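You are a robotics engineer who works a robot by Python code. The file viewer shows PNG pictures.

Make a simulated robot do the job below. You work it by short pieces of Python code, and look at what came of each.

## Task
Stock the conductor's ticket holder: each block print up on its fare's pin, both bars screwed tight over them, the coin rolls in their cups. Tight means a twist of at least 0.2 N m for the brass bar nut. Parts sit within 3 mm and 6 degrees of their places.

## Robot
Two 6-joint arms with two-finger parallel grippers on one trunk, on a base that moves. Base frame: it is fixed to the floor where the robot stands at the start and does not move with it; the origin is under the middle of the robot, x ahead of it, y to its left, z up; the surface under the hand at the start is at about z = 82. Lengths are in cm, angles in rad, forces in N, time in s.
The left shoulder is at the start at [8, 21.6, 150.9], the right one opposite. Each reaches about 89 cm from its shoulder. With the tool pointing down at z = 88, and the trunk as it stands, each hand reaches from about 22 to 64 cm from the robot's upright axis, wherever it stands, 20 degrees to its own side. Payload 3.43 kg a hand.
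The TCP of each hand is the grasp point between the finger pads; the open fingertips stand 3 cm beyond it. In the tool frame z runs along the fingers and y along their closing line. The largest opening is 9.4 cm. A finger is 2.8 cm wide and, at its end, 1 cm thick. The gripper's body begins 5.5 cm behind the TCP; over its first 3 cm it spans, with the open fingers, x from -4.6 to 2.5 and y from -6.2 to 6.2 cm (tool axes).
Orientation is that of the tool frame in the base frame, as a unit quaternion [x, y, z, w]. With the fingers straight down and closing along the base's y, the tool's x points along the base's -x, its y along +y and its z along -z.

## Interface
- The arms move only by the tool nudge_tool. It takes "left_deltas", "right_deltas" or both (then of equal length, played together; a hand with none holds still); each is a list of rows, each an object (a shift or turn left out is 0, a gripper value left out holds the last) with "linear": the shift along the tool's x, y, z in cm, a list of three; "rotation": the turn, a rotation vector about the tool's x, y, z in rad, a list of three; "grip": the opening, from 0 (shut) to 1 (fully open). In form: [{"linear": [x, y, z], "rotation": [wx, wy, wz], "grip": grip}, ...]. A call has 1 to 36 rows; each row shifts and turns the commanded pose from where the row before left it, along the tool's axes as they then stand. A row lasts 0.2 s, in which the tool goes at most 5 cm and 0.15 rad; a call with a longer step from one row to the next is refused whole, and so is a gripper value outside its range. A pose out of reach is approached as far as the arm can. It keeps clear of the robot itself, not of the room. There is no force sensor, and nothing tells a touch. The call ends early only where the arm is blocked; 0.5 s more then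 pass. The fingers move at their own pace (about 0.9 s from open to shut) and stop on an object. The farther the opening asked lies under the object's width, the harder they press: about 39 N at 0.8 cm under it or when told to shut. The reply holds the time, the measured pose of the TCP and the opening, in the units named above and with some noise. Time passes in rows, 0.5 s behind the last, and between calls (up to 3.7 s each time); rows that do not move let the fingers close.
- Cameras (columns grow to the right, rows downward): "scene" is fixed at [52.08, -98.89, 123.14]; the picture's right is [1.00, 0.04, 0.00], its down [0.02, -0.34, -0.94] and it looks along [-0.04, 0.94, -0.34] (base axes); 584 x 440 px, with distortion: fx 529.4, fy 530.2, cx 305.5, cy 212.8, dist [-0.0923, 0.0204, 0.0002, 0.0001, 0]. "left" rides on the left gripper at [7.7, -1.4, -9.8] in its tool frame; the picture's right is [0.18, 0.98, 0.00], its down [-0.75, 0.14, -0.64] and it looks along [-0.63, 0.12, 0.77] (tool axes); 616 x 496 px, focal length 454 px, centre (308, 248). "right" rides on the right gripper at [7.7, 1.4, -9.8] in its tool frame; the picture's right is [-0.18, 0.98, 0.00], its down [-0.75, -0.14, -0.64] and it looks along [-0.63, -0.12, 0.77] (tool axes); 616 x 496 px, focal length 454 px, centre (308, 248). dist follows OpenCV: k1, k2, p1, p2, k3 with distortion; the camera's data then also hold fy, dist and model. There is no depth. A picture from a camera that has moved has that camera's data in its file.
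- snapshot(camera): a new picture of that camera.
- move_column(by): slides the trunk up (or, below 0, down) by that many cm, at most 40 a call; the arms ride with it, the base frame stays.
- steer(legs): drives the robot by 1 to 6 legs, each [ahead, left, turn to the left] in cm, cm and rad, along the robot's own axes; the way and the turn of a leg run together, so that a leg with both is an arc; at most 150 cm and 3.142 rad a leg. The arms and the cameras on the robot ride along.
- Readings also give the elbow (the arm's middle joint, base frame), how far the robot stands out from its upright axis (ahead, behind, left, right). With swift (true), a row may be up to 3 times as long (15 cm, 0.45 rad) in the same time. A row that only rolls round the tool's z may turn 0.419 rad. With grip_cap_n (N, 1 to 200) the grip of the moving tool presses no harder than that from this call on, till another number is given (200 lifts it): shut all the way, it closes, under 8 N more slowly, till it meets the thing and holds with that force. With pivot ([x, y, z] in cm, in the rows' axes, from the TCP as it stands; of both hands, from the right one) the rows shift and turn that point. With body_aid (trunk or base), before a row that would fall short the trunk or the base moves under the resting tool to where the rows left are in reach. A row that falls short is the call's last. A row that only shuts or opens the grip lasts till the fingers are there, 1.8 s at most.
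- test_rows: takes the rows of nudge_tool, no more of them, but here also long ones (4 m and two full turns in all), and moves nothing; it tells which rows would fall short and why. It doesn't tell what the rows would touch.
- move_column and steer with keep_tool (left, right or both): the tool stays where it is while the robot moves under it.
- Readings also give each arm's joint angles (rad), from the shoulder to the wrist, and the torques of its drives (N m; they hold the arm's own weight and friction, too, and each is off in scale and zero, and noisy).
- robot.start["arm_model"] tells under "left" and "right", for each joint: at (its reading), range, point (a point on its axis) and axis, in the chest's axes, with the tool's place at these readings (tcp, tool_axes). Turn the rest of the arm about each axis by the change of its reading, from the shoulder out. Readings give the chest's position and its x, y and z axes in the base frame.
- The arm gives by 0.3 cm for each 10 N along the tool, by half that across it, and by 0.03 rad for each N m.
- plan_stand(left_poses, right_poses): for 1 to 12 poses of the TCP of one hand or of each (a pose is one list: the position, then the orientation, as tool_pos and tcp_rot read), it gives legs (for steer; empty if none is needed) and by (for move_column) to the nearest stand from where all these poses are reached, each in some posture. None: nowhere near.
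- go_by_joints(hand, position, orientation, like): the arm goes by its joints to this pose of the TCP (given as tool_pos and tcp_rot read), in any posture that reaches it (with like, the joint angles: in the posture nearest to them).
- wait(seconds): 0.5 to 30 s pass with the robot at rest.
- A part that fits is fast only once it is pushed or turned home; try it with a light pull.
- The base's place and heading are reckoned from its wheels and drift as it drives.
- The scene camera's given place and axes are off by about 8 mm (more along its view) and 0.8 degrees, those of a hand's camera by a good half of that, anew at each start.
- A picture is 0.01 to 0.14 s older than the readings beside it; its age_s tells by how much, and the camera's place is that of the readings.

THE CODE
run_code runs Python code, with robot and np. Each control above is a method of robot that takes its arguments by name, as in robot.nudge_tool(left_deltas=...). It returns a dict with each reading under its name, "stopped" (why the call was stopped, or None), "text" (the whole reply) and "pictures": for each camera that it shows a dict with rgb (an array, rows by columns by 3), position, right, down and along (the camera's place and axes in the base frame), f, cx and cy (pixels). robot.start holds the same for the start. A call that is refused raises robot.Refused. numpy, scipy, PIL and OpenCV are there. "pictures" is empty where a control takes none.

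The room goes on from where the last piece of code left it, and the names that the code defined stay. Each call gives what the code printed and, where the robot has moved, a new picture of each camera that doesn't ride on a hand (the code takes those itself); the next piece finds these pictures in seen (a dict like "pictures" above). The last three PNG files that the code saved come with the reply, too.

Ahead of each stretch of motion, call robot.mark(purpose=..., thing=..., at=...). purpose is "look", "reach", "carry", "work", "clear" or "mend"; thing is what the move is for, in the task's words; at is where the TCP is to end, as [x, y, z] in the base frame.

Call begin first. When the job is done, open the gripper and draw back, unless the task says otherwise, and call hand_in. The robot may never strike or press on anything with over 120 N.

Request:
begin()

```text
The code runs in /workdir/runs/start0.
t: 0.0
left_tool_pos: [40.76, 40.09, 104.66]
left_tcp_rot: [-0.001, 1.0, 0.0, 0.0]
left_finger_gap: 9.39
left_joint angles: [0.515, 0.098, 0.0, 1.909, 0.0, -2.007, -0.515]
left_joint torques: [0.05, 10.44, 0.13, 5.94, -0.02, 0.04, -0.05]
left_elbow: [14.29, 24.98, 115.17]
right_tool_pos: [60.67, -6.89, 111.24]
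right_tcp_rot: [0.0, 1.0, 0.0, 0.0]
right_finger_gap: 9.4
right_joint angles: [-0.272, 0.607, 0.0, 1.347, 0.0, -1.957, 0.272]
right_joint torques: [2.04, 20.65, 2.06, 6.17, -0.15, -0.02, 0.19]
right_elbow: [31.06, -15.3, 123.21]
trunk travel left (down, up): [-84.0, 0.0]
robot x, y, heading: [-0.28, -0.19, -0.0]
stands out: [65.3, 33.2, 46.3, 30.4]
chest position: [0.03, 0.01, 150.91]
chest axes: [[1.0, 0.0, -0.0002], [0.0, 1.0, -0.0001], [0.0002, 0.0001, 1.0]]
at 0 s; pictures: scene
```

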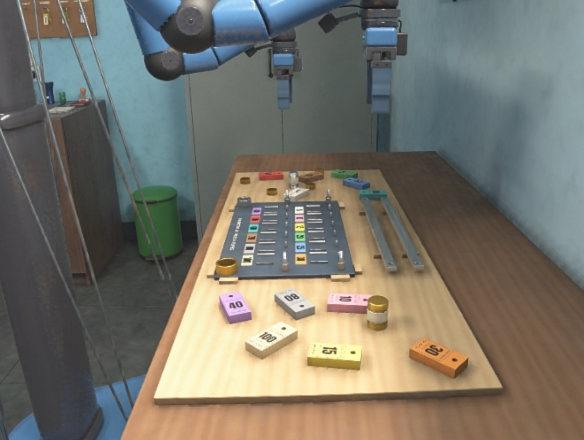

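```python
from PIL import Image
import cv2
print(robot.start.keys())
print(robot.start['arm_model'])
def save(p,name,scale=1,crop=None):
    a=p['rgb'] if isinstance(p,dict) else p
    if crop: a=a[crop[1]:crop[3],crop[0]:crop[2]]
    if scale!=1: a=cv2.resize(a,None,fx=scale,fy=scale,interpolation=cv2.INTER_CUBIC)
    Image.fromarray(a).save(name)
S=robot.snapshot(camera='scene'); L=robot.snapshot(camera='left'); R=robot.snapshot(camera='right')
print(S['text']); print(L['text'])
print({k:v for k,v in L['pictures']['left'].items() if k!='rgb'})
print({k:v for k,v in S['pictures']['scene'].items() if k!='rgb'})
save(S['pictures']['scene'],'s.png',3,(140,140,520,420))
save(L['pictures']['left'],'l.png',2)
save(R['pictures']['right'],'r.png',2)
```

```text
dict_keys(['stopped', 'text', 't', 'left_tool_pos', 'left_tcp_rot', 'left_finger_gap', 'left_joint angles', 'left_joint torques', 'left_elbow', 'right_tool_pos', 'right_tcp_rot', 'right_finger_gap', 'right_joint angles', 'right_joint torques', 'right_elbow', 'trunk travel left (down, up)', 'robot x, y, heading', 'stands out', 'chest position', 'chest axes', 'pictures', 'arm_model'])
{'left': {'at': [0.51522, 0.09861, 0.0, 1.90922, 0.0, -2.00783, -0.51522], 'range': [[-1.8675, 1.8675], [-1.15192, 2.16421], [0.0, 0.0], [0.03491, 2.56563], [-2.86234, 2.86234], [-2.00713, 2.00713], [-3.00197, 3.00197]], 'point': [[7.96, 21.55, 10.21], [7.96, 21.55, 0.02], [8.9, 22.08, -10.8], [14.28, 25.13, -35.68], [23.66, 30.44, -34.73], [40.68, 40.07, -25.58], [40.68, 40.08, -32.58]], 'axis': [[-0.0002, -0.0001, 1.0], [0.4927, -0.8702, 0.0001], [0.0, 0.0, 0.0], [0.4927, -0.8702, 0.0001], [-0.7883, -0.4464, -0.4234], [0.4927, -0.8702, 0.0], [-0.0002, -0.0001, 1.0]], 'slides': [False, False, False, False, False, False, False], 'tcp': [40.68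, 40.08, -46.08], 'tool_axes': [[-1.0, 0.0, -0.0002], [0.0, 1.0, 0.0001], [0.0002, 0.0001, -1.0]]}, 'right': {'at': [-0.2721, 0.6079, 0.0, 1.34774, -0.00017, -1.95582, 0.2721], 'range': [[-1.8675, 1.8675], [-1.15192, 2.16421], [0.0, 0.0], [0.03491, 2.56563], [-2.86234, 2.86234], [-2.00713, 2.00713], [-3.00197, 3.00197]], 'point': [[7.96, -21.57, 10.21], [7.96, -21.57, 0.02], [13.95, -19.9, -8.9], [30.84, -15.19, -27.61], [41.25, -12.29, -27.22], [60.52, -6.91, -19.11], [60.52, -6.91, -26.11]], 'axis': [[0.0002, 0.0001, -1.0], [0.2688, -0.9632, 0.0], [0.0, 0.0, 0.0], [0.2688, -0.9632, 0.0], [0.8926, 0.2491, 0.3757], [0.2688, -0.9632, 0.0001], [0.0002, 0.0, -1.0]], 'slides': [False, False, False, False, False, False, False], 'tcp': [60.53, -6.91, -39.61], 'tool_axes': [[-1.0, 0.0, -0.0002], [0.0, 1.0, 0.0], [0.0002, 0.0, -1.0]]}}
taken
taken
{'position': array([ 33.17,  38.71, 114.48]), 'right': array([-0.1825,  0.9832,  0.0015]), 'down': array([0.754 , 0.139 , 0.6419]), 'along': array([ 0.6308,  0.1184, -0.7668]), 'f': 453.9, 'cx': 308.0, 'cy': 248.0, 'age_s': 0.039}
{'position': array([ 52.08, -98.89, 123.14]), 'right': array([0.999 , 0.0446, 0.    ]), 'down': array([ 0.0154, -0.3436, -0.939 ]), 'along': array([-0.0419,  0.938 , -0.344 ]), 'f': 529.4, 'cx': 305.5, 'cy': 212.8, 'fy': 530.2, 'dist': array([-0.0923,  0.0204,  0.0002,  0.0001,  0.    ]), 'model': 'radial', 'age_s': 0.113}
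at 0 s; pictures: s.png, l.png, r.png
```

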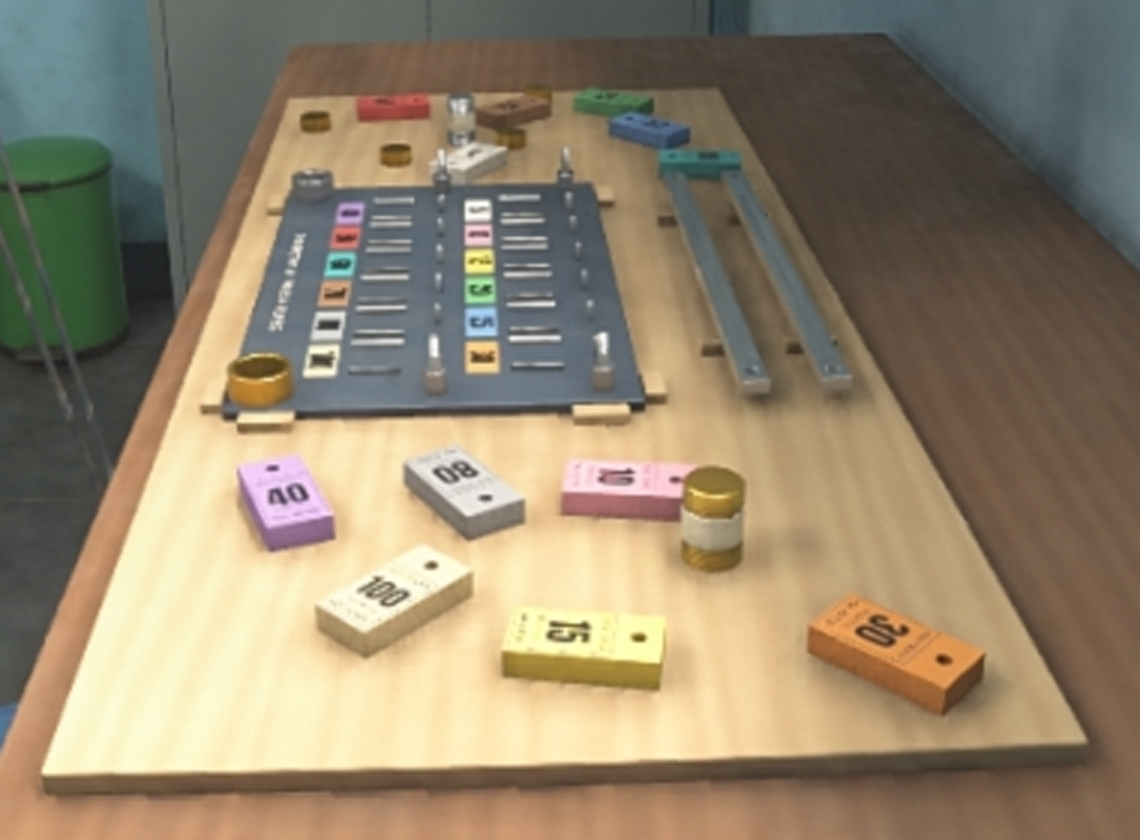

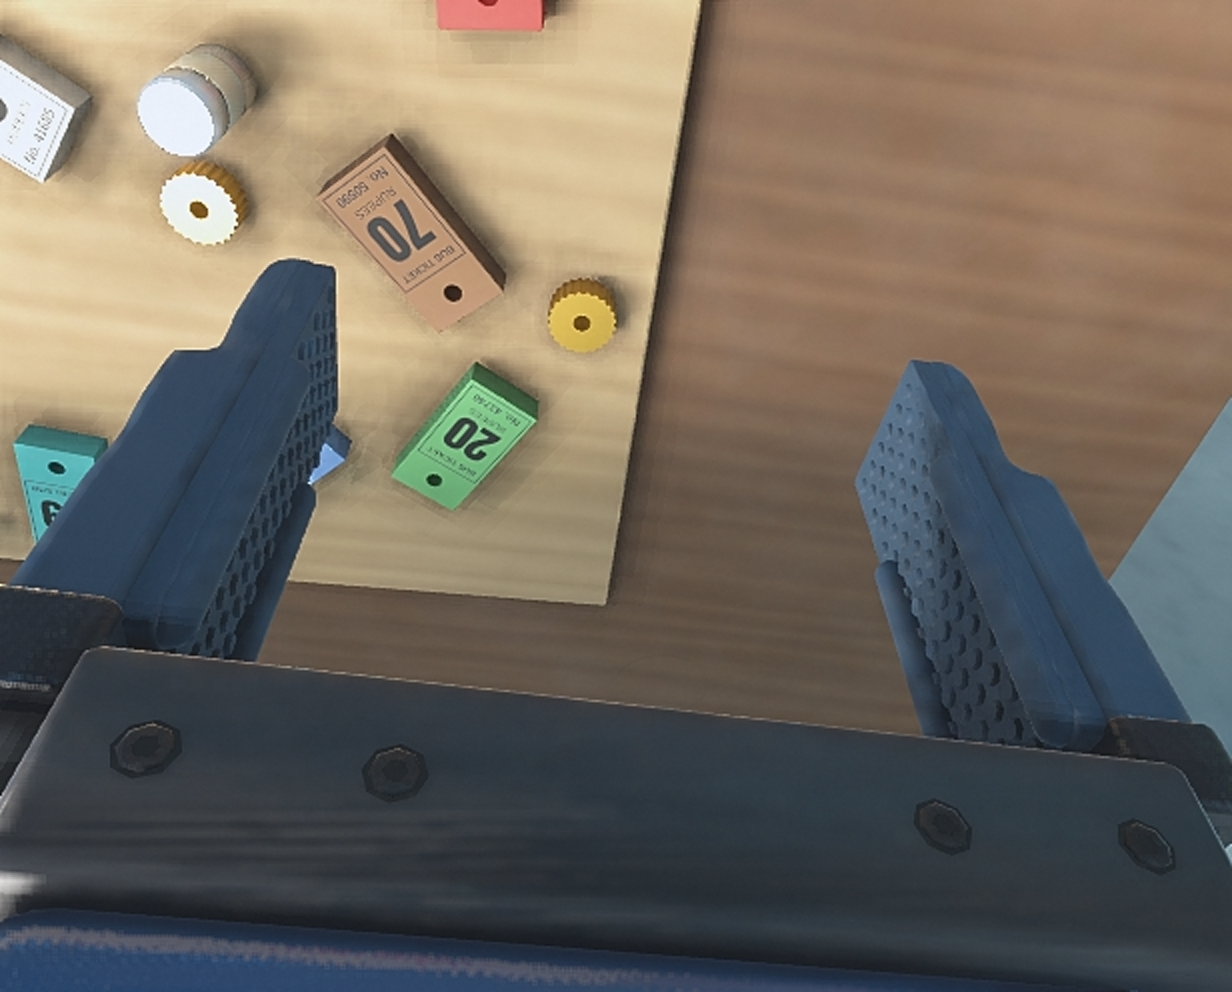

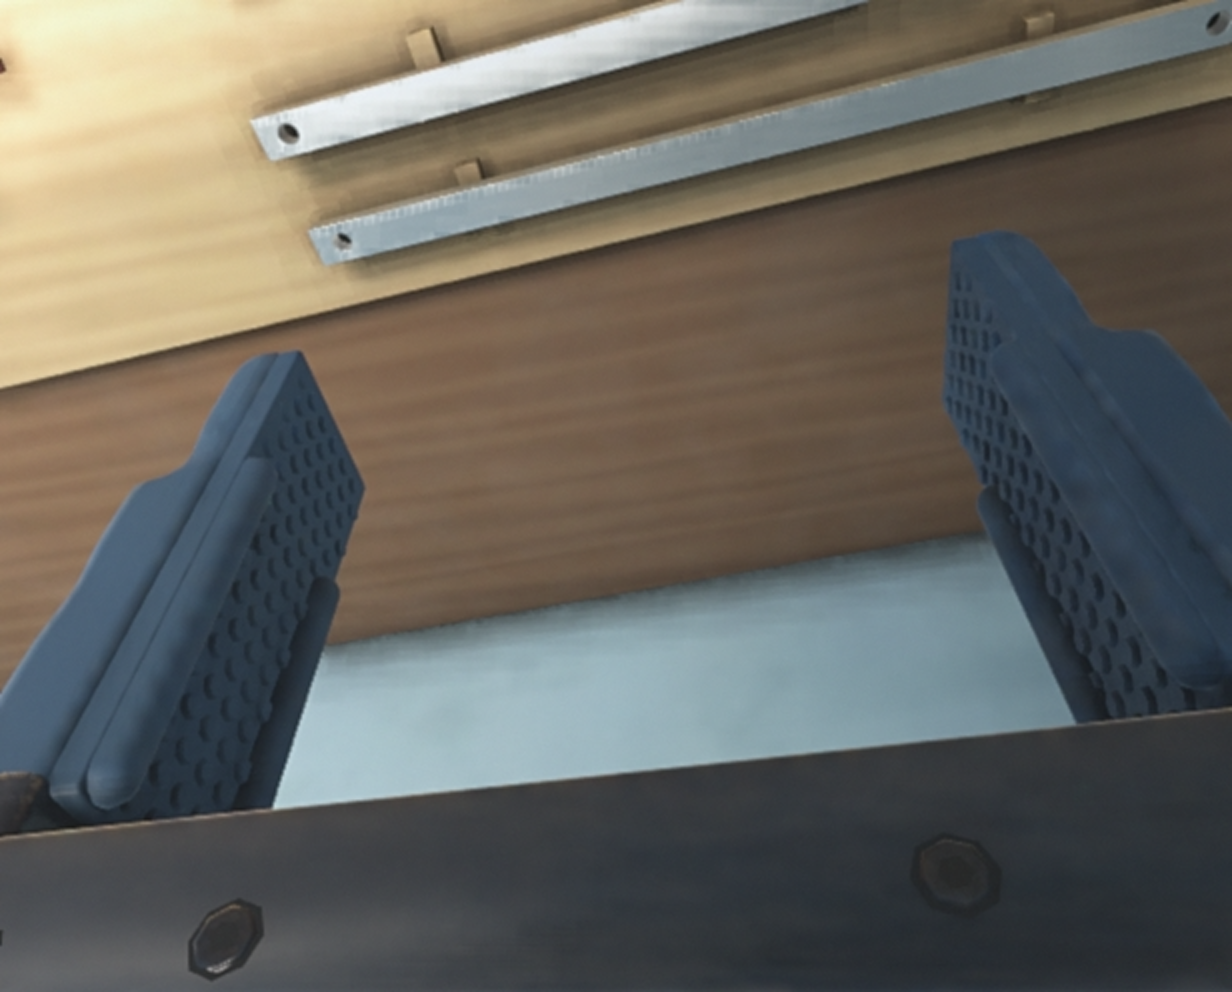

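```python
from scipy.spatial.transform import Rotation as Rot
def snap(cam,n=1):
    ps=[robot.snapshot(camera=cam)['pictures'][cam] for i in range(n)]
    p=dict(ps[-1]); p['rgb']=np.mean([q['rgb'].astype(float) for q in ps],axis=0).round().astype(np.uint8)
    for k in ['position','right','down','along']: p[k]=np.mean([q[k] for q in ps],axis=0)
    return p
def ray(p,uv):
    uv=np.array(uv,float).reshape(-1,2)
    if 'dist' in p:
        K=np.array([[p['f'],0,p['cx']],[0,p['fy'],p['cy']],[0,0,1]])
        n=cv2.undistortPoints(uv.reshape(-1,1,2),K,np.array(p['dist'])).reshape(-1,2)
    else: n=(uv-[p['cx'],p['cy']])/p['f']
    d=n[:,:1]*p['right']+n[:,1:]*p['down']+p['along']
    return d/np.linalg.norm(d,axis=1,keepdims=True)
def onz(p,uv,z):
    d=ray(p,uv); t=(z-p['position'][2])/d[:,2]
    return (p['position']+d*t[:,None]).squeeze()
def proj(p,X):
    X=np.array(X,float).reshape(-1,3)-p['position']
    c=np.stack([X@p['right'],X@p['down'],X@p['along']],1)
    n=c[:,:2]/c[:,2:]
    if 'dist' in p:
        k=p['dist']; r2=(n**2).sum(1,keepdims=True)
        x,y=n[:,:1],n[:,1:]
        n=n*(1+k[0]*r2+k[1]*r2**2)+np.hstack([2*k[2]*x*y+k[3]*(r2+2*x*x),k[2]*(r2+2*y*y)+2*k[3]*x*y])
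        return (n*[p['f'],p['fy']]+[p['cx'],p['cy']]).squeeze()
    return (n*p['f']+[p['cx'],p['cy']]).squeeze()
def tri(obs):
    A=np.zeros((3,3));b=np.zeros(3)
    for p,uv in obs:
        d=ray(p,uv)[0];M=np.eye(3)-np.outer(d,d);A+=M;b+=M@p['position']
    X=np.linalg.solve(A,b)
    return X,[np.round(proj(p,X)-uv,1) for p,uv in obs]
def ortho(p,z,x0,x1,y0,y1,s=20):
    # top view: picture right = -y, up = +x
    ys=y1-(np.arange(int((y1-y0)*s))+.5)/s; xs=x1-(np.arange(int((x1-x0)*s))+.5)/s
    Y,X=np.meshgrid(ys,xs)
    uv=proj(p,np.stack([X.ravel(),Y.ravel(),np.full(X.size,z)],1)).astype(np.float32).reshape(*X.shape,2)
    return cv2.remap(p['rgb'],uv[...,0],uv[...,1],cv2.INTER_CUBIC)
np.set_printoptions(precision=2,suppress=True,linewidth=160)
S0=snap('scene',12);L0=snap('left',6);R0=snap('right',6)
save(S0,'s1.png',7,(200,180,380,290))
save(S0,'s2.png',8,(225,160,400,215))
save(ortho(S0,83,20,75,-50,50,14),'s3.png')
for nm,uv in dict(nl=(154,398),nr=(502,387),fl=(236,172.5),fr=(380,169)).items(): print(nm,onz(S0,uv,82))
print(onz(L0,(303.5,302),82))
```

```text
nl [ 32.2  -50.19  82.  ]
nr [ 73.44 -46.52  82.  ]
fl [25.73 45.81 82.  ]
fr [67.19 51.43 82.  ]
[67.15 44.6  82.  ]
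at 0 s; pictures: s1.png, s2.png, s3.png
```

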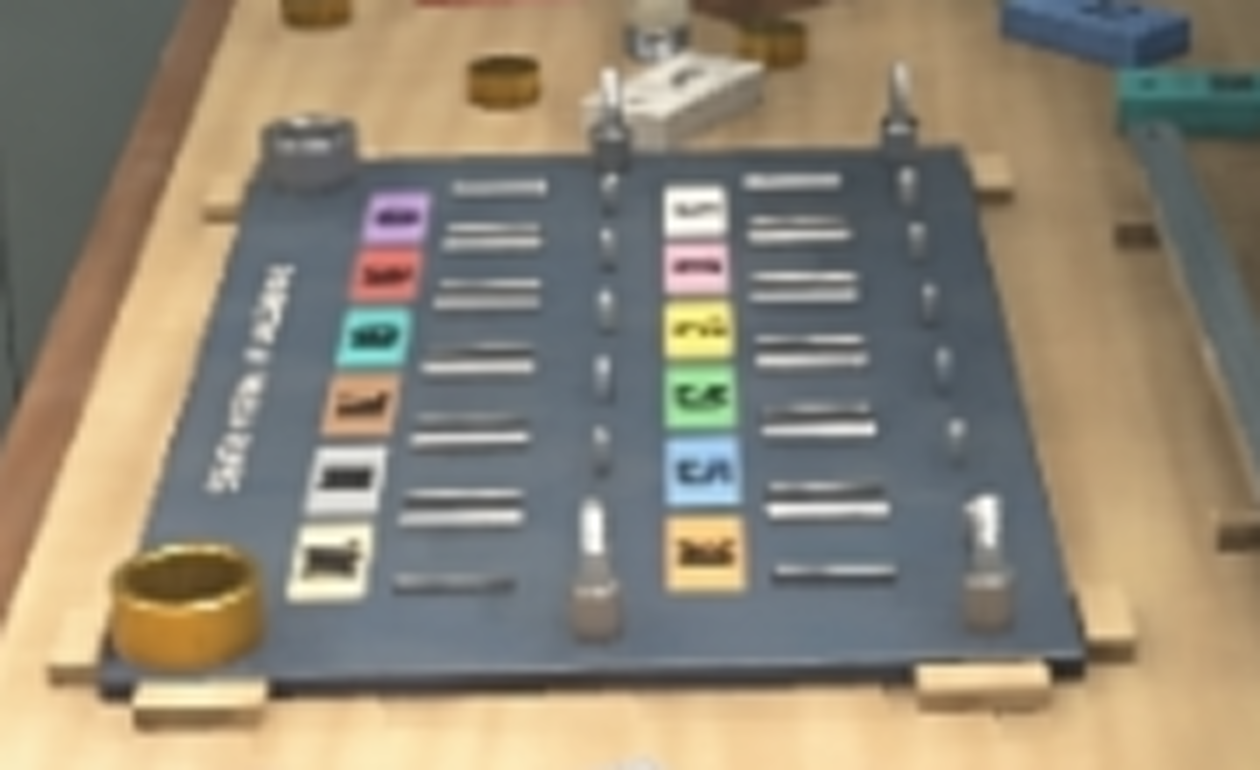

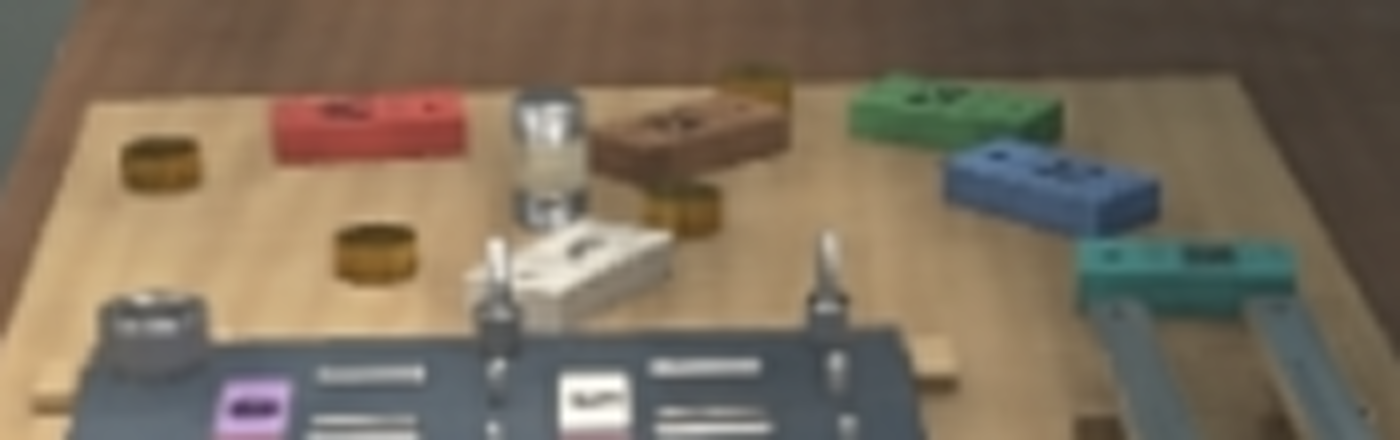

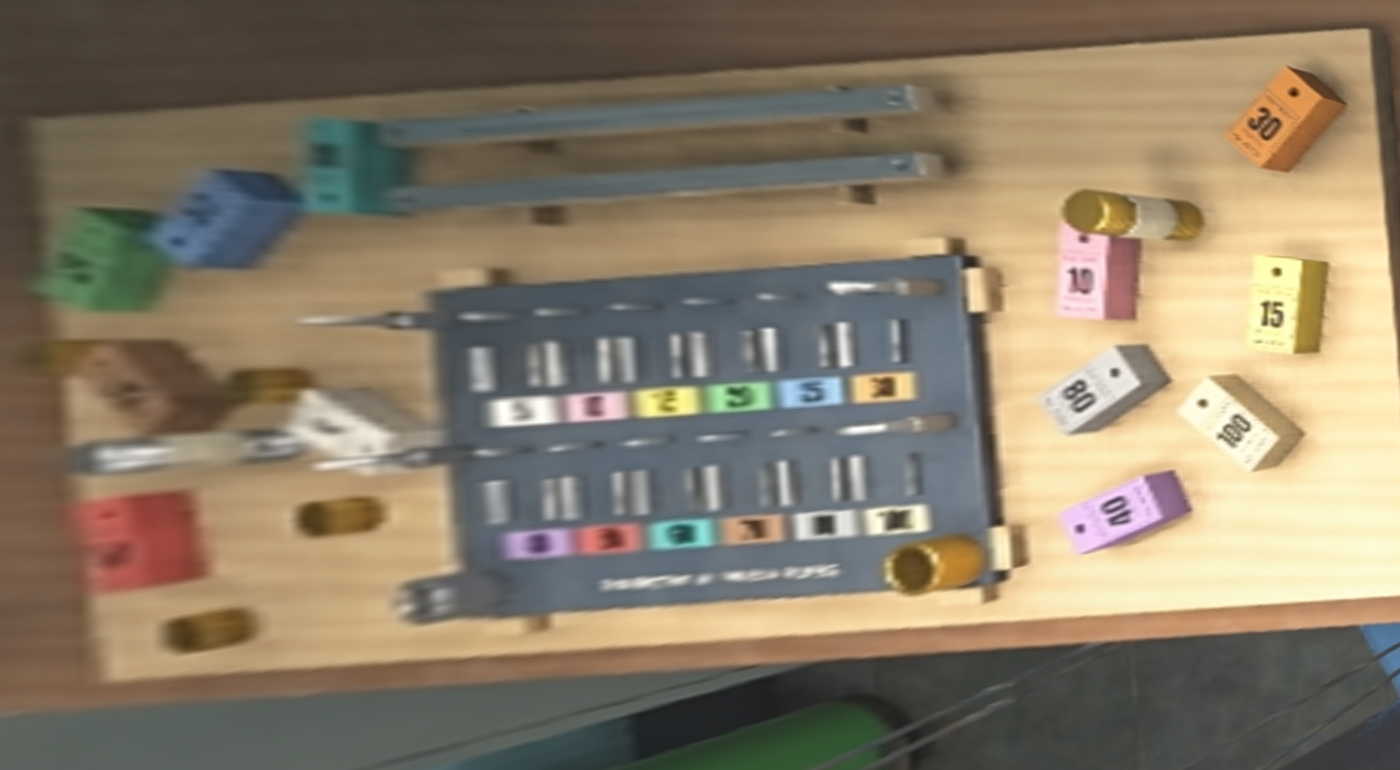

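```python
r=robot.snapshot(camera='right'); print(r.keys())
for i in range(4):
    r=robot.snapshot(camera='right'); p=r['pictures']['right']; print(p['position'],np.round(p['along'],4).tolist(),p['age_s'],r.get('right_tool_pos'))
a=robot.snapshot(camera='right')['pictures']['right']['rgb'].astype(float); b=robot.snapshot(camera='right')['pictures']['right']['rgb'].astype(float)
print('pixel noise',np.std(a-b))
print(robot.start['right_tool_pos'],robot.start['right_tcp_rot'])
print('board corner',tri([(S0,(380,169)),(L0,(303.5,302))]))
print('70 hole',tri([(S0,(225+735/8,160+105/8)),(L0,(226.2,146.3))]))
print('bar holes',tri([(S0,(140+753/3,140+371/3)),(R0,(144,66))]),tri([(S0,(140+833/3,140+369/3)),(R0,(172,120.3))]),tri([(S0,(225+1280/8,160+308/8)),(R0,(607.5,11))]))
save(ortho(L0,83.5,35,70,15,50,30),'a.png')
save(ortho(R0,83.5,55,72,-22,22,30),'b.png')
save(S0,'c.png',2)
print(robot.test_rows(right_deltas=[{'linear':[-5,-35,25.2]}])['text'])
```

```text
dict_keys(['stopped', 'text', 'taken', 'pictures'])
[ 52.93  -5.26 120.77] [0.6309, -0.1188, -0.7668] 0.038 None
[ 52.93  -5.26 120.77] [0.6309, -0.1188, -0.7668] 0.038 None
[ 52.93  -5.26 120.77] [0.6309, -0.1188, -0.7668] 0.038 None
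[ 52.93  -5.26 120.77] [0.6309, -0.1188, -0.7668] 0.038 None
pixel noise 1.9885641436431971
[60.67, -6.89, 111.24] [0.0, 1.0, 0.0, 0.0]
board corner (array([66.18, 44.44, 83.56]), [array([-1.2,  1.2]), array([0.1, 4.6])])
70 hole (array([49.13, 35.79, 84.96]), [array([ 0.2, -0.1]), array([ 0., -1.])])
bar holes (array([ 62.31, -19.71,  85.36]), [array([-1.9,  0.4]), array([1.3, 4.4])]) (array([ 66.82, -19.27,  85.33]), [array([-1.6,  0.6]), array([0.9, 3.3])]) (array([64.7 , 14.2 , 85.31]), [array([-0.8,  0.3]), array([-0.3,  3. ])])
right hand would fall short: row 1 (row 1: the arm is stretched; short by 11.9 cm and 0.0 rad; the last pose is in reach with the trunk moved by -15.0 cm; with body_aid the robot looks for a place from which the rows are in reach)
at 0 s; pictures: scene, a.png, b.png, c.png
```

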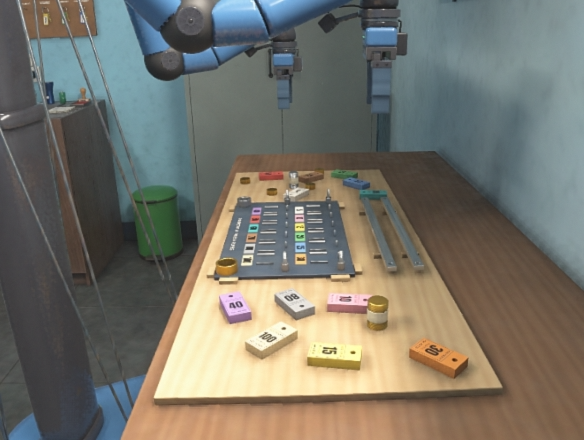

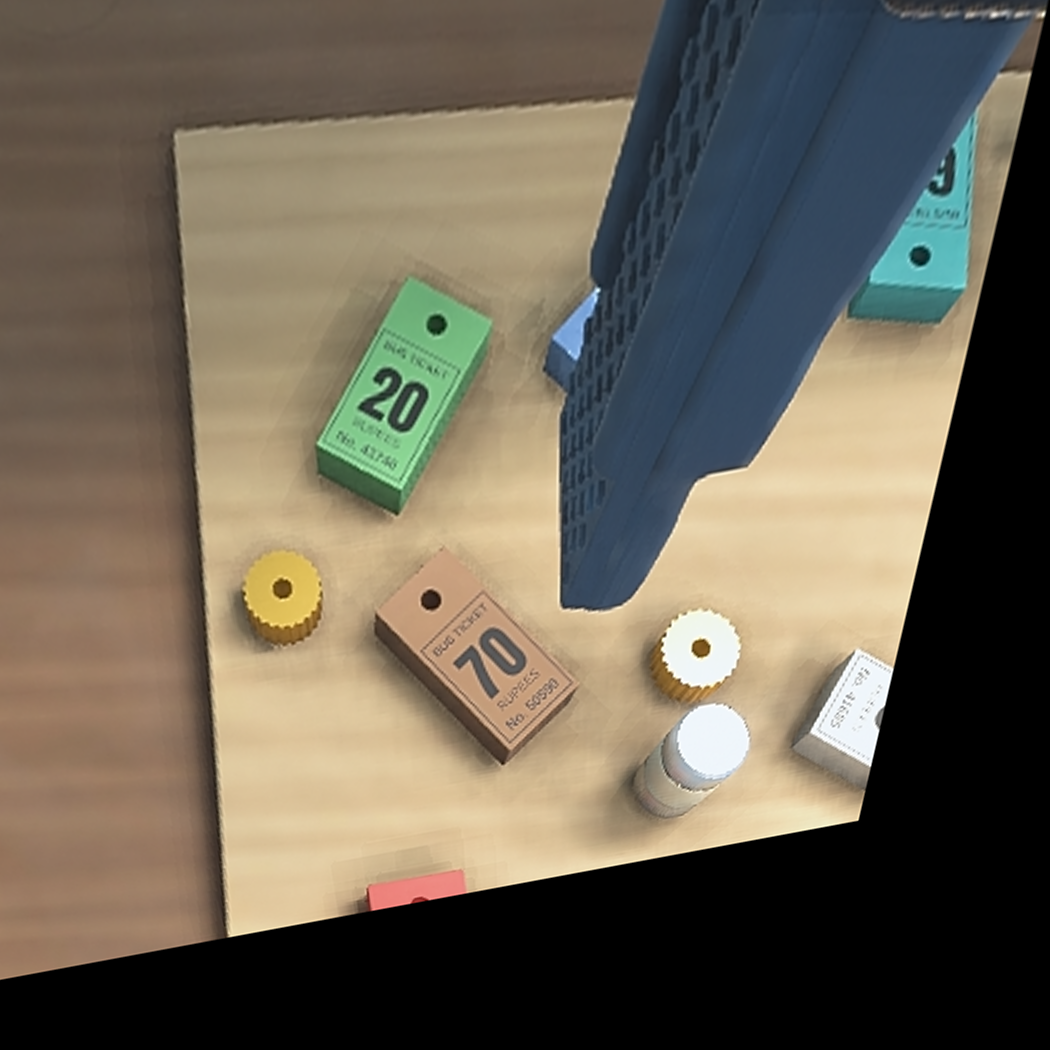

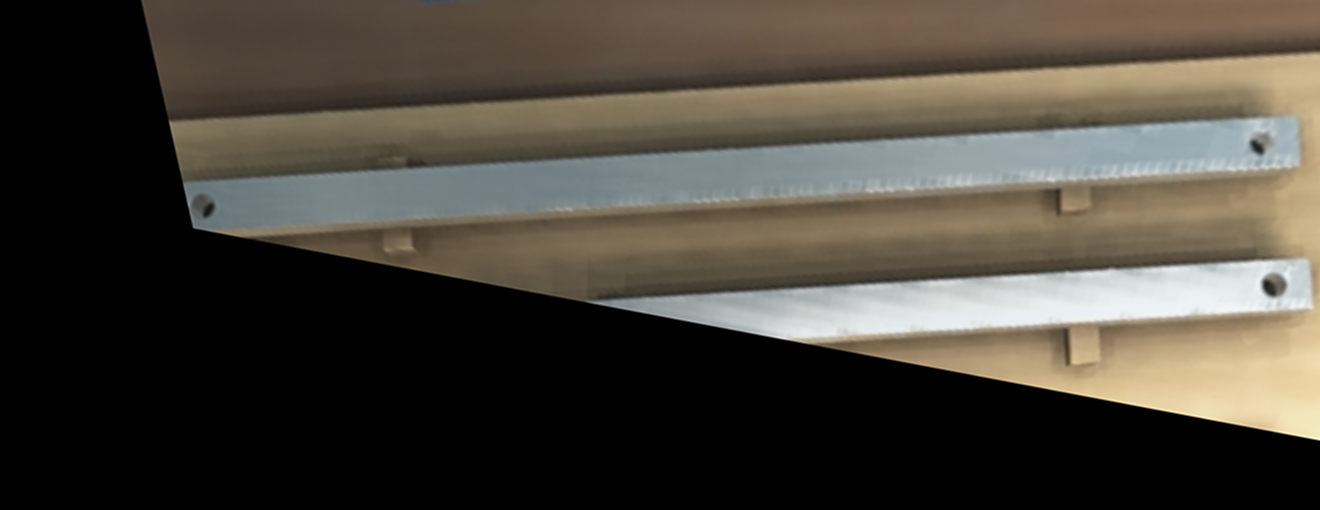

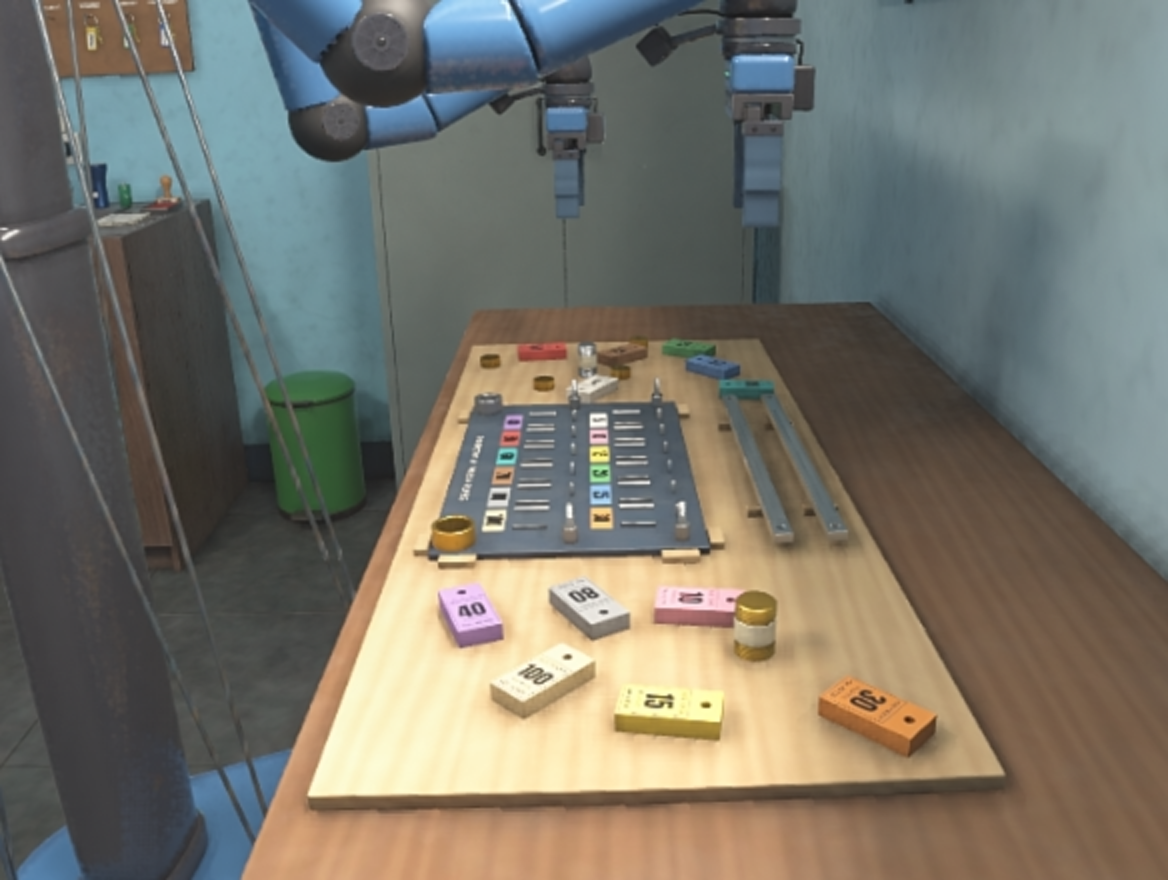

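```python
AM=robot.start['arm_model']
def fk(hand,q,rd):
    m=AM[hand]; p=np.array(m['tcp'],float); R=np.array(m['tool_axes'],float).T
    for i in reversed(range(7)):
        ax=np.array(m['axis'][i],float)
        if np.linalg.norm(ax)<.5: continue
        Q=Rot.from_rotvec(ax/np.linalg.norm(ax)*(q[i]-m['at'][i])).as_matrix(); c=np.array(m['point'][i])
        p=c+Q@(p-c); R=Q@R
    C=np.array(rd['chest axes'],float).T
    return np.array(rd['chest position'])+C@p, C@R
RD=np.diag([-1.,1,-1])
def Ryaw(deg): return Rot.from_euler('z',deg,degrees=True).as_matrix()@RD
def yaw_of(R): return np.degrees(np.arctan2(-R[1,0],-R[0,0]))
st=robot.start
cmd={h:dict(p=fk(h,AM[h]['at'],st)[0],yaw=0.,g=1.) for h in ['left','right']}
print(cmd)
for h in cmd: print(fk(h,st[h+'_joint angles'],st)[0],st[h+'_tool_pos'],st[h+'_joint angles'])
last=[st]; LOG=[]
def plan(hand,wps,v=4.0,w=0.14,vend=None):
    """wps: list of (pos,yaw,grip[,speed]); straight pieces, corners rounded by caller"""
    c=cmd[hand]; p,y,g=c['p'].copy(),c['yaw'],c['g']; out=[]
    for wp in wps:
        P=np.array(wp[0],float); Y=y if wp[1] is None else wp[1]; G=g if wp[2] is None else wp[2]
        vv=wp[3] if len(wp)>3 else v
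        n=int(max(1,np.ceil(np.linalg.norm(P-p)/vv-1e-6),np.ceil(abs(np.radians(Y-y))/w-1e-6)))
        for k in range(1,n+1): out.append((p+(P-p)*k/n,y+(Y-y)*k/n,G))
        p,y,g=P,Y,G
    return out
def curve(hand,pts,yaw=None,grip=None,v=4.2,w=0.14,y0=0.,y1=1.,g0=0.,rad=3.):
    """flowing path through pts with rounded corners; yaw turns between fractions y0..y1 of the way"""
    c=cmd[hand]; P=[c['p'].copy()]+[np.array(q,float) for q in pts]; Q=[P[0]]
    for i in range(1,len(P)-1):
        a,b,d=P[i-1],P[i],P[i+1]; la,ld=np.linalg.norm(b-a),np.linalg.norm(d-b)
        if la<1e-6 or ld<1e-6: continue
        A=b+(a-b)/la*min(rad,la*.45); D=b+(d-b)/ld*min(rad,ld*.45)
        for t in np.linspace(0,1,9): Q.append((1-t)**2*A+2*t*(1-t)*b+t*t*D)
    Q.append(P[-1]); Q=np.array(Q); s=np.r_[0,np.cumsum(np.linalg.norm(np.diff(Q,axis=0),axis=1))]; Ls=max(s[-1],1e-6)
    Y=c['yaw'] if yaw is None else yaw; G=c['g'] if grip is None else grip
    f=np.linspace(0,1,600); yf=np.clip((f-y0)/(y1-y0),0,1)
    ease=np.minimum(1,0.35+np.minimum(f,1-f)*Ls/7.)
    dt=np.maximum(np.diff(f)*Ls/(v*ease[1:]),np.diff(yf)*abs(np.radians(Y-c['yaw']))/w); T=np.r_[0,np.cumsum(dt)]
    n=int(max(1,np.ceil(T[-1]))); out=[]
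    for k in range(1,n+1):
        ff=np.interp(T[-1]*k/n,T,f) if T[-1]>1e-4 else 1.
        pp=np.array([np.interp(ff*Ls,s,Q[:,j]) for j in range(3)])
        out.append((pp,c['yaw']+(Y-c['yaw'])*np.clip((ff-y0)/(y1-y0),0,1),G if ff>=g0 else c['g']))
    return out
def torows(hand,tr):
    c=cmd[hand]; p,y=c['p'],c['yaw']; rows=[]
    for P,Y,G in tr:
        rows.append(dict(linear=(Ryaw(y).T@(P-p)).tolist(),rotation=[0,0,float(-np.radians(Y-y))],grip=float(G))); p,y=P,Y
    return rows
def report(hand,r):
    pf,Rf=fk(hand,r[hand+'_joint angles'],r); Rm=Rot.from_quat(r[hand+'_tcp_rot']).as_matrix(); c=cmd[hand]
    print(hand,'t',r['t'],'stop',r['stopped'],'cmd',c['p'],round(c['yaw'],2),'meas-cmd',np.array(r[hand+'_tool_pos'])-c['p'],'fk-cmd',pf-c['p'],'rot',Rot.from_matrix(Rf@Ryaw(c['yaw']).T).as_rotvec()*57.3,'gap',r[hand+'_finger_gap'],'chest',r['chest position'][2])
    print('   q',r[hand+'_joint angles'],'tq',r[hand+'_joint torques'])
def run(hand,tr,test=True,quiet=False,**kw):
    for i in range(0,len(tr),36):
        t=tr[i:i+36]; rows=torows(hand,t)
        if test:
            tx=robot.test_rows(**{hand+'_deltas':rows})['text']
            if 'fall short' in tx and 'no row' not in tx.lower(): print(tx); raise RuntimeError('short')
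        r=robot.nudge_tool(**{hand+'_deltas':rows},**kw)
        cmd[hand]=dict(p=t[-1][0].copy(),yaw=t[-1][1],g=t[-1][2]); last[0]=r; LOG.append((hand,dict(cmd[hand]),{k:v for k,v in r.items() if k!='pictures'}))
        if r['stopped']: print(r['text']); report(hand,r); raise RuntimeError('stopped')
    if not quiet: report(hand,r)
    return r
def column(by):
    r=robot.move_column(by=by); last[0]=r
    for h in cmd: cmd[h]['p']=cmd[h]['p']+[0,0,by]; report(h,r)
    return r
V={}
def view(hand,name,n=4):
    p=snap(hand,n); p['rd']={k:v for k,v in last[0].items() if k!='pictures'}; p['hand']=hand; p['cmd']=dict(cmd[hand]); V[name]=p; return p
view('left','L0',6); view('right','R0',6)
print(robot.test_rows(right_deltas=[{'linear':[15,-30,15]}])['text'])
def sp(u,v): return (140+u/3-1/3,140+v/3-1/3)
for nm,h,c in [('40',(273,468),(285,497)),('80',(486,497),(462,478)),('10',(676,479),(630,477)),('100',(431,566),(393,587)),('15',(639,637),(583,633)),('30',(944,659),(895,638))]:
    H=onz(S0,sp(*h),85);C=onz(S0,sp(*c),85);print(nm,H,C,np.degrees(np.arctan2(*(H-C)[1::-1])).round())
print('roll',onz(S0,sp(713,555),83.3))
```

```text
{'left': {'p': array([ 40.7 ,  40.09, 104.82]), 'yaw': 0.0, 'g': 1.0}, 'right': {'p': array([ 60.55,  -6.9 , 111.29]), 'yaw': 0.0, 'g': 1.0}}
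[ 40.69  40.07 104.79] [40.76, 40.09, 104.66] [0.515, 0.098, 0.0, 1.909, 0.0, -2.007, -0.515]
[ 60.49  -6.92 111.22] [60.67, -6.89, 111.24] [-0.272, 0.607, 0.0, 1.347, 0.0, -1.957, 0.272]
every row is in reach
40 [ 38.01 -30.76  85.  ] [ 39.07 -33.51  85.  ] 111.0
80 [ 48.59 -33.05  85.  ] [ 47.34 -31.29  85.  ] -55.0
10 [ 57.7  -30.95  85.  ] [ 55.47 -30.84  85.  ] -3.0
100 [ 46.49 -39.14  85.  ] [ 45.   -40.86  85.  ] 49.0
15 [ 55.42 -44.07  85.  ] [ 53.13 -43.88  85.  ] -5.0
30 [ 67.61 -45.22  85.  ] [ 65.9  -43.82  85.  ] -39.0
roll [ 59.24 -35.    83.3 ]
at 0 s; pictures: scene
```

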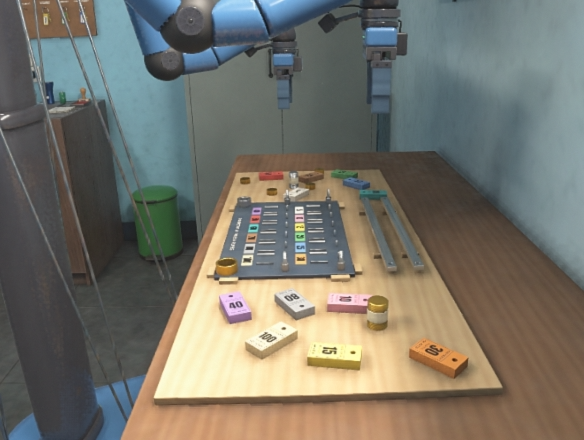

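```python
robot.mark(purpose='reach',thing='ticket block 100',at=[44.8,-41.1,87.2])
run('right',curve('right',[[44.8,-41.1,103.5]],yaw=49,grip=0.53))
p=view('right','R1'); save(p,'a.png',2); print(p['position'])
```

```text
right t 1.3 stop None cmd [ 44.8 -41.1 103.5] 49.0 meas-cmd [11.1  23.86  5.25] fk-cmd [10.98 23.87  5.37] rot [  0.01  -0.31 -34.43] gap 4.95 chest 150.91
   q [-0.091, 0.403, 0.0, 1.613, -0.002, -2.011, -0.164] tq [1.75, 17.66, 1.21, 5.52, -0.23, -0.15, 0.21]
[ 47.89 -17.69 118.47]
at 1 s; pictures: scene, a.png
```

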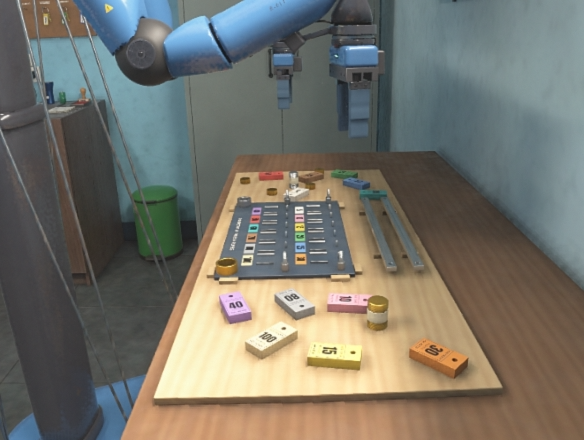

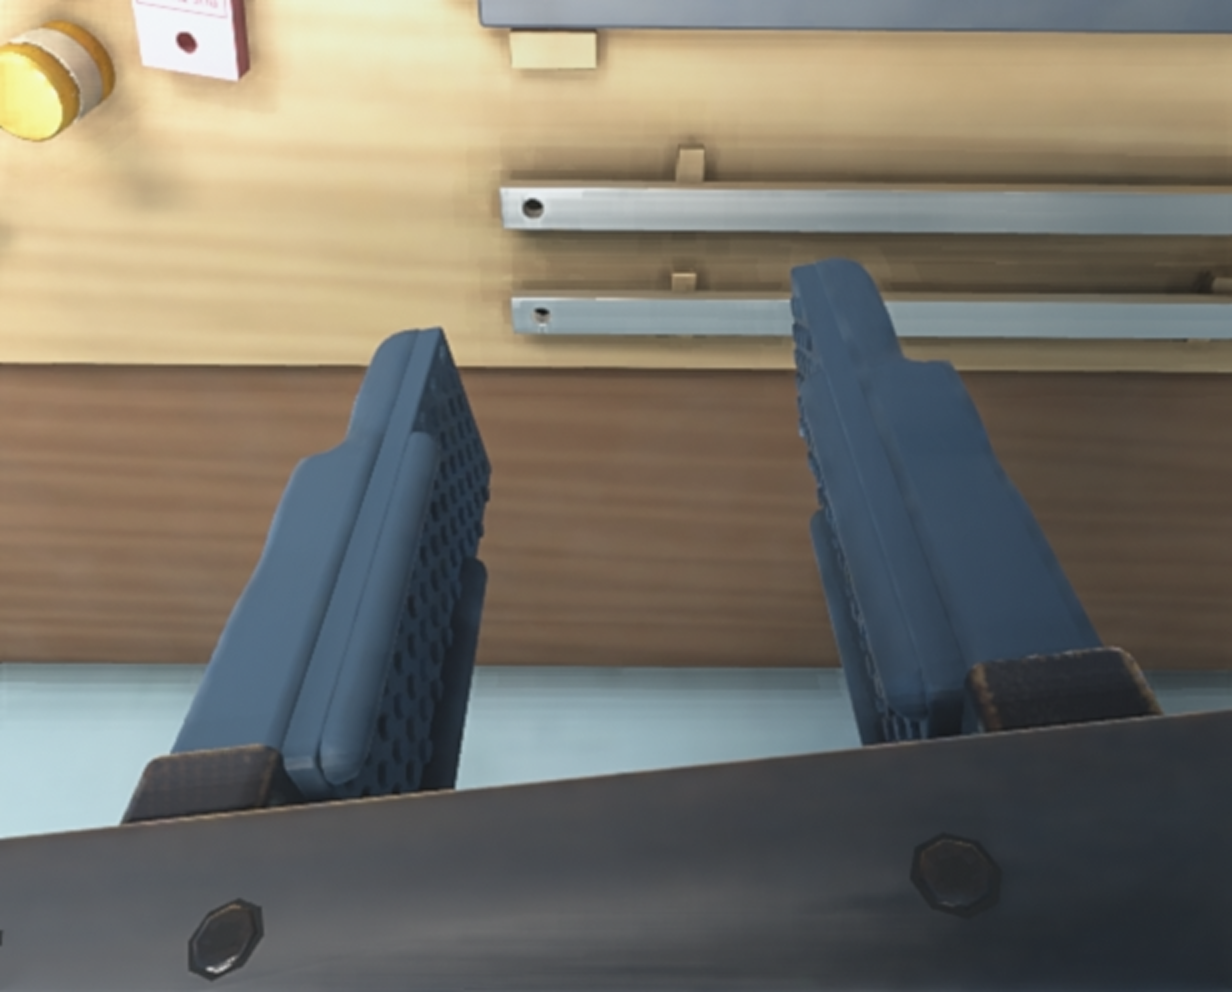

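```python
print(last[0]['text'])
print(last[0].keys())
```

```text
t: 1.3
left_tool_pos: [40.79, 40.11, 104.63]
left_tcp_rot: [-0.001, 1.0, 0.0, 0.0]
left_finger_gap: 9.39
left_joint angles: [0.515, 0.099, 0.0, 1.908, 0.0, -2.007, -0.515]
left_joint torques: [-0.02, 10.15, 0.21, 5.97, -0.07, 0.08, -0.04]
left_elbow: [14.29, 24.98, 115.17]
right_tool_pos: [55.9, -17.24, 108.75]
right_tcp_rot: [-0.127, 0.992, -0.001, 0.003]
right_finger_gap: 4.95
right_joint angles: [-0.091, 0.403, 0.0, 1.613, -0.002, -2.011, -0.164]
right_joint torques: [1.75, 17.66, 1.21, 5.52, -0.23, -0.15, 0.21]
right_elbow: [25.74, -19.84, 118.97]
right hand out of reach, approached as far as the arm can: row 4 (row 4: joint 5 at its end (1 is at the shoulder); short by 2.0 cm and 0.052 rad)
right joints allow a turn about the tool's z of: [3.142, -2.793]
trunk travel left (down, up): [-84.0, 0.0]
robot x, y, heading: [-0.28, -0.19, -0.0]
stands out: [60.7, 33.2, 46.3, 30.4]
chest position: [0.03, 0.02, 150.91]
chest axes: [[1.0, 0.0001, -0.0003], [-0.0001, 1.0, -0.0002], [0.0003, 0.0002, 1.0]]
dict_keys(['stopped', 'text', 't', 'left_tool_pos', 'left_tcp_rot', 'left_finger_gap', 'left_joint angles', 'left_joint torques', 'left_elbow', 'right_tool_pos', 'right_tcp_rot', 'right_finger_gap', 'right_joint angles', 'right_joint torques', 'right_elbow', 'right hand out of reach, approached as far as the arm can', "right joints allow a turn about the tool's z of", 'trunk travel left (down, up)', 'robot x, y, heading', 'stands out', 'chest position', 'chest axes', 'pictures'])
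at 1 s; pictures: none, as the robot has not moved
```

```python
def resync(hand,g=None):
    r=last[0]; pf,Rf=fk(hand,r[hand+'_joint angles'],r)
    cmd[hand]=dict(p=(pf+np.array(r[hand+'_tool_pos']))/2,yaw=yaw_of(Rf),g=cmd[hand]['g'] if g is None else g)
cmd['right']=dict(p=np.array([60.55,-6.9,111.29]),yaw=0.,g=1.)
tr=curve('right',[[44.8,-41.1,103.5]],yaw=49,grip=0.53); print(tr[:5])
resync('right',0.53); print(cmd['right']); V['R1']['cmd']=dict(cmd['right'])
def reach(hand,P,chest=None):
    chest=last[0]['chest position'][2] if chest is None else chest
    r=np.hypot(P[0]-7.99,P[1]-(21.56 if hand=='left' else -21.56)); dz=P[2]+20.5-chest
    D=np.hypot(r,dz); L1,L2=36.42,31.96
    if D>L1+L2: return D,np.nan
    a=np.arctan2(dz,r)+np.arccos((L2*L2+D*D-L1*L1)/(2*L2*D))   # forearm elevation
    return D,np.pi/2+a+0.1156
print(reach('right',[55.85,-17.24,108.8]),reach('right',[60.55,-6.9,111.29]),reach('left',[40.7,40.09,104.82]))
def check(hand,tr):
    a=np.array([reach(hand,t[0]) for t in tr]); return a[:,0].max(),np.nanmax(a[:,1])
def run(hand,tr,quiet=False,**kw):
    D,w=check(hand,tr)
    if D>68.0 or w>2.0: raise RuntimeError(f'reach {D} {w}')
    for i in range(0,len(tr),36):
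        t=tr[i:i+36]; rows=torows(hand,t)
        tx=robot.test_rows(**{hand+'_deltas':rows})['text']
        if not tx.startswith('every row is in reach'): print(tx); raise RuntimeError('short')
        r=robot.nudge_tool(**{hand+'_deltas':rows},**kw)
        cmd[hand]=dict(p=t[-1][0].copy(),yaw=t[-1][1],g=t[-1][2]); last[0]=r; LOG.append((hand,dict(cmd[hand]),{k:v for k,v in r.items() if k!='pictures'}))
        if r['stopped'] or 'out of reach' in r['text']: print(r['text']); report(hand,r); raise RuntimeError('stopped')
    if not quiet: report(hand,r)
    return r
tr=curve('right',[[53,-25,105],[44.8,-41.1,103]],yaw=49,rad=6); print(check('right',tr),[np.round(reach('right',t[0])[1],3) for t in tr])
print(robot.test_rows(right_deltas=torows('right',tr))['text'])
```

```text
[(array([ 59.77,  -8.6 , 110.9 ]), np.float64(2.4418245574067927), 0.53), (array([ 58.39, -11.59, 110.22]), np.float64(6.715021237056659), 0.53), (array([ 56.75, -15.15, 109.41]), np.float64(11.818146578818213), 0.53), (array([ 55.11, -18.71, 108.6 ]), np.float64(16.921271920579784), 0.53), (array([ 53.47, -22.27, 107.79]), np.float64(22.02439726234134), 0.53)]
{'p': array([ 55.84, -17.23, 108.81]), 'yaw': np.float64(14.571290740799745), 'g': 0.53}
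(np.float64(52.68998102106319), np.float64(2.010752229435831)) (np.float64(57.81905914142843), np.float64(1.9551874936961118)) (np.float64(45.47695130502923), np.float64(2.0078244823218863))
(np.float64(52.3537502641451), np.float64(1.9993351259304777)) [np.float64(1.999), np.float64(1.975), np.float64(1.955), np.float64(1.947), np.float64(1.944), np.float64(1.937), np.float64(1.927), np.float64(1.921)]
every row is in reach
at 1 s; pictures: scene
```

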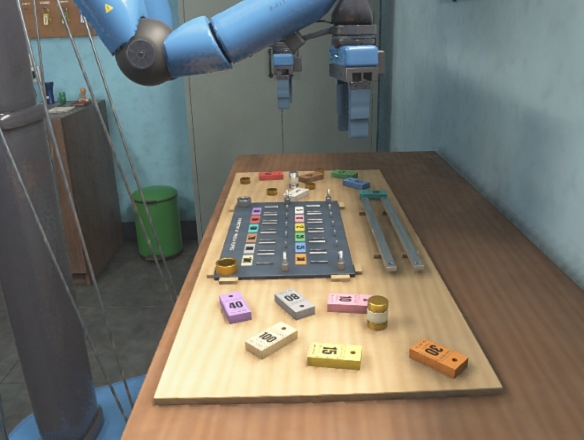

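```python
run('right',tr)
p=view('right','R2'); save(p,'a.png',2); print(p['position'])
```

```text
right t 3.4 stop None cmd [ 44.8 -41.1 103. ] 49.0 meas-cmd [ 0.19  0.28 -0.4 ] fk-cmd [ 0.19  0.28 -0.2 ] rot [ 0.21 -0.44 -0.22] gap 4.95 chest 150.91
   q [0.483, 0.19, 0.0, 1.726, 0.007, -1.911, -1.332] tq [0.97, 13.93, 1.82, 6.21, -0.2, 0.04, 0.27]
[ 38.74 -45.66 112.33]
at 3 s; pictures: scene, a.png
```

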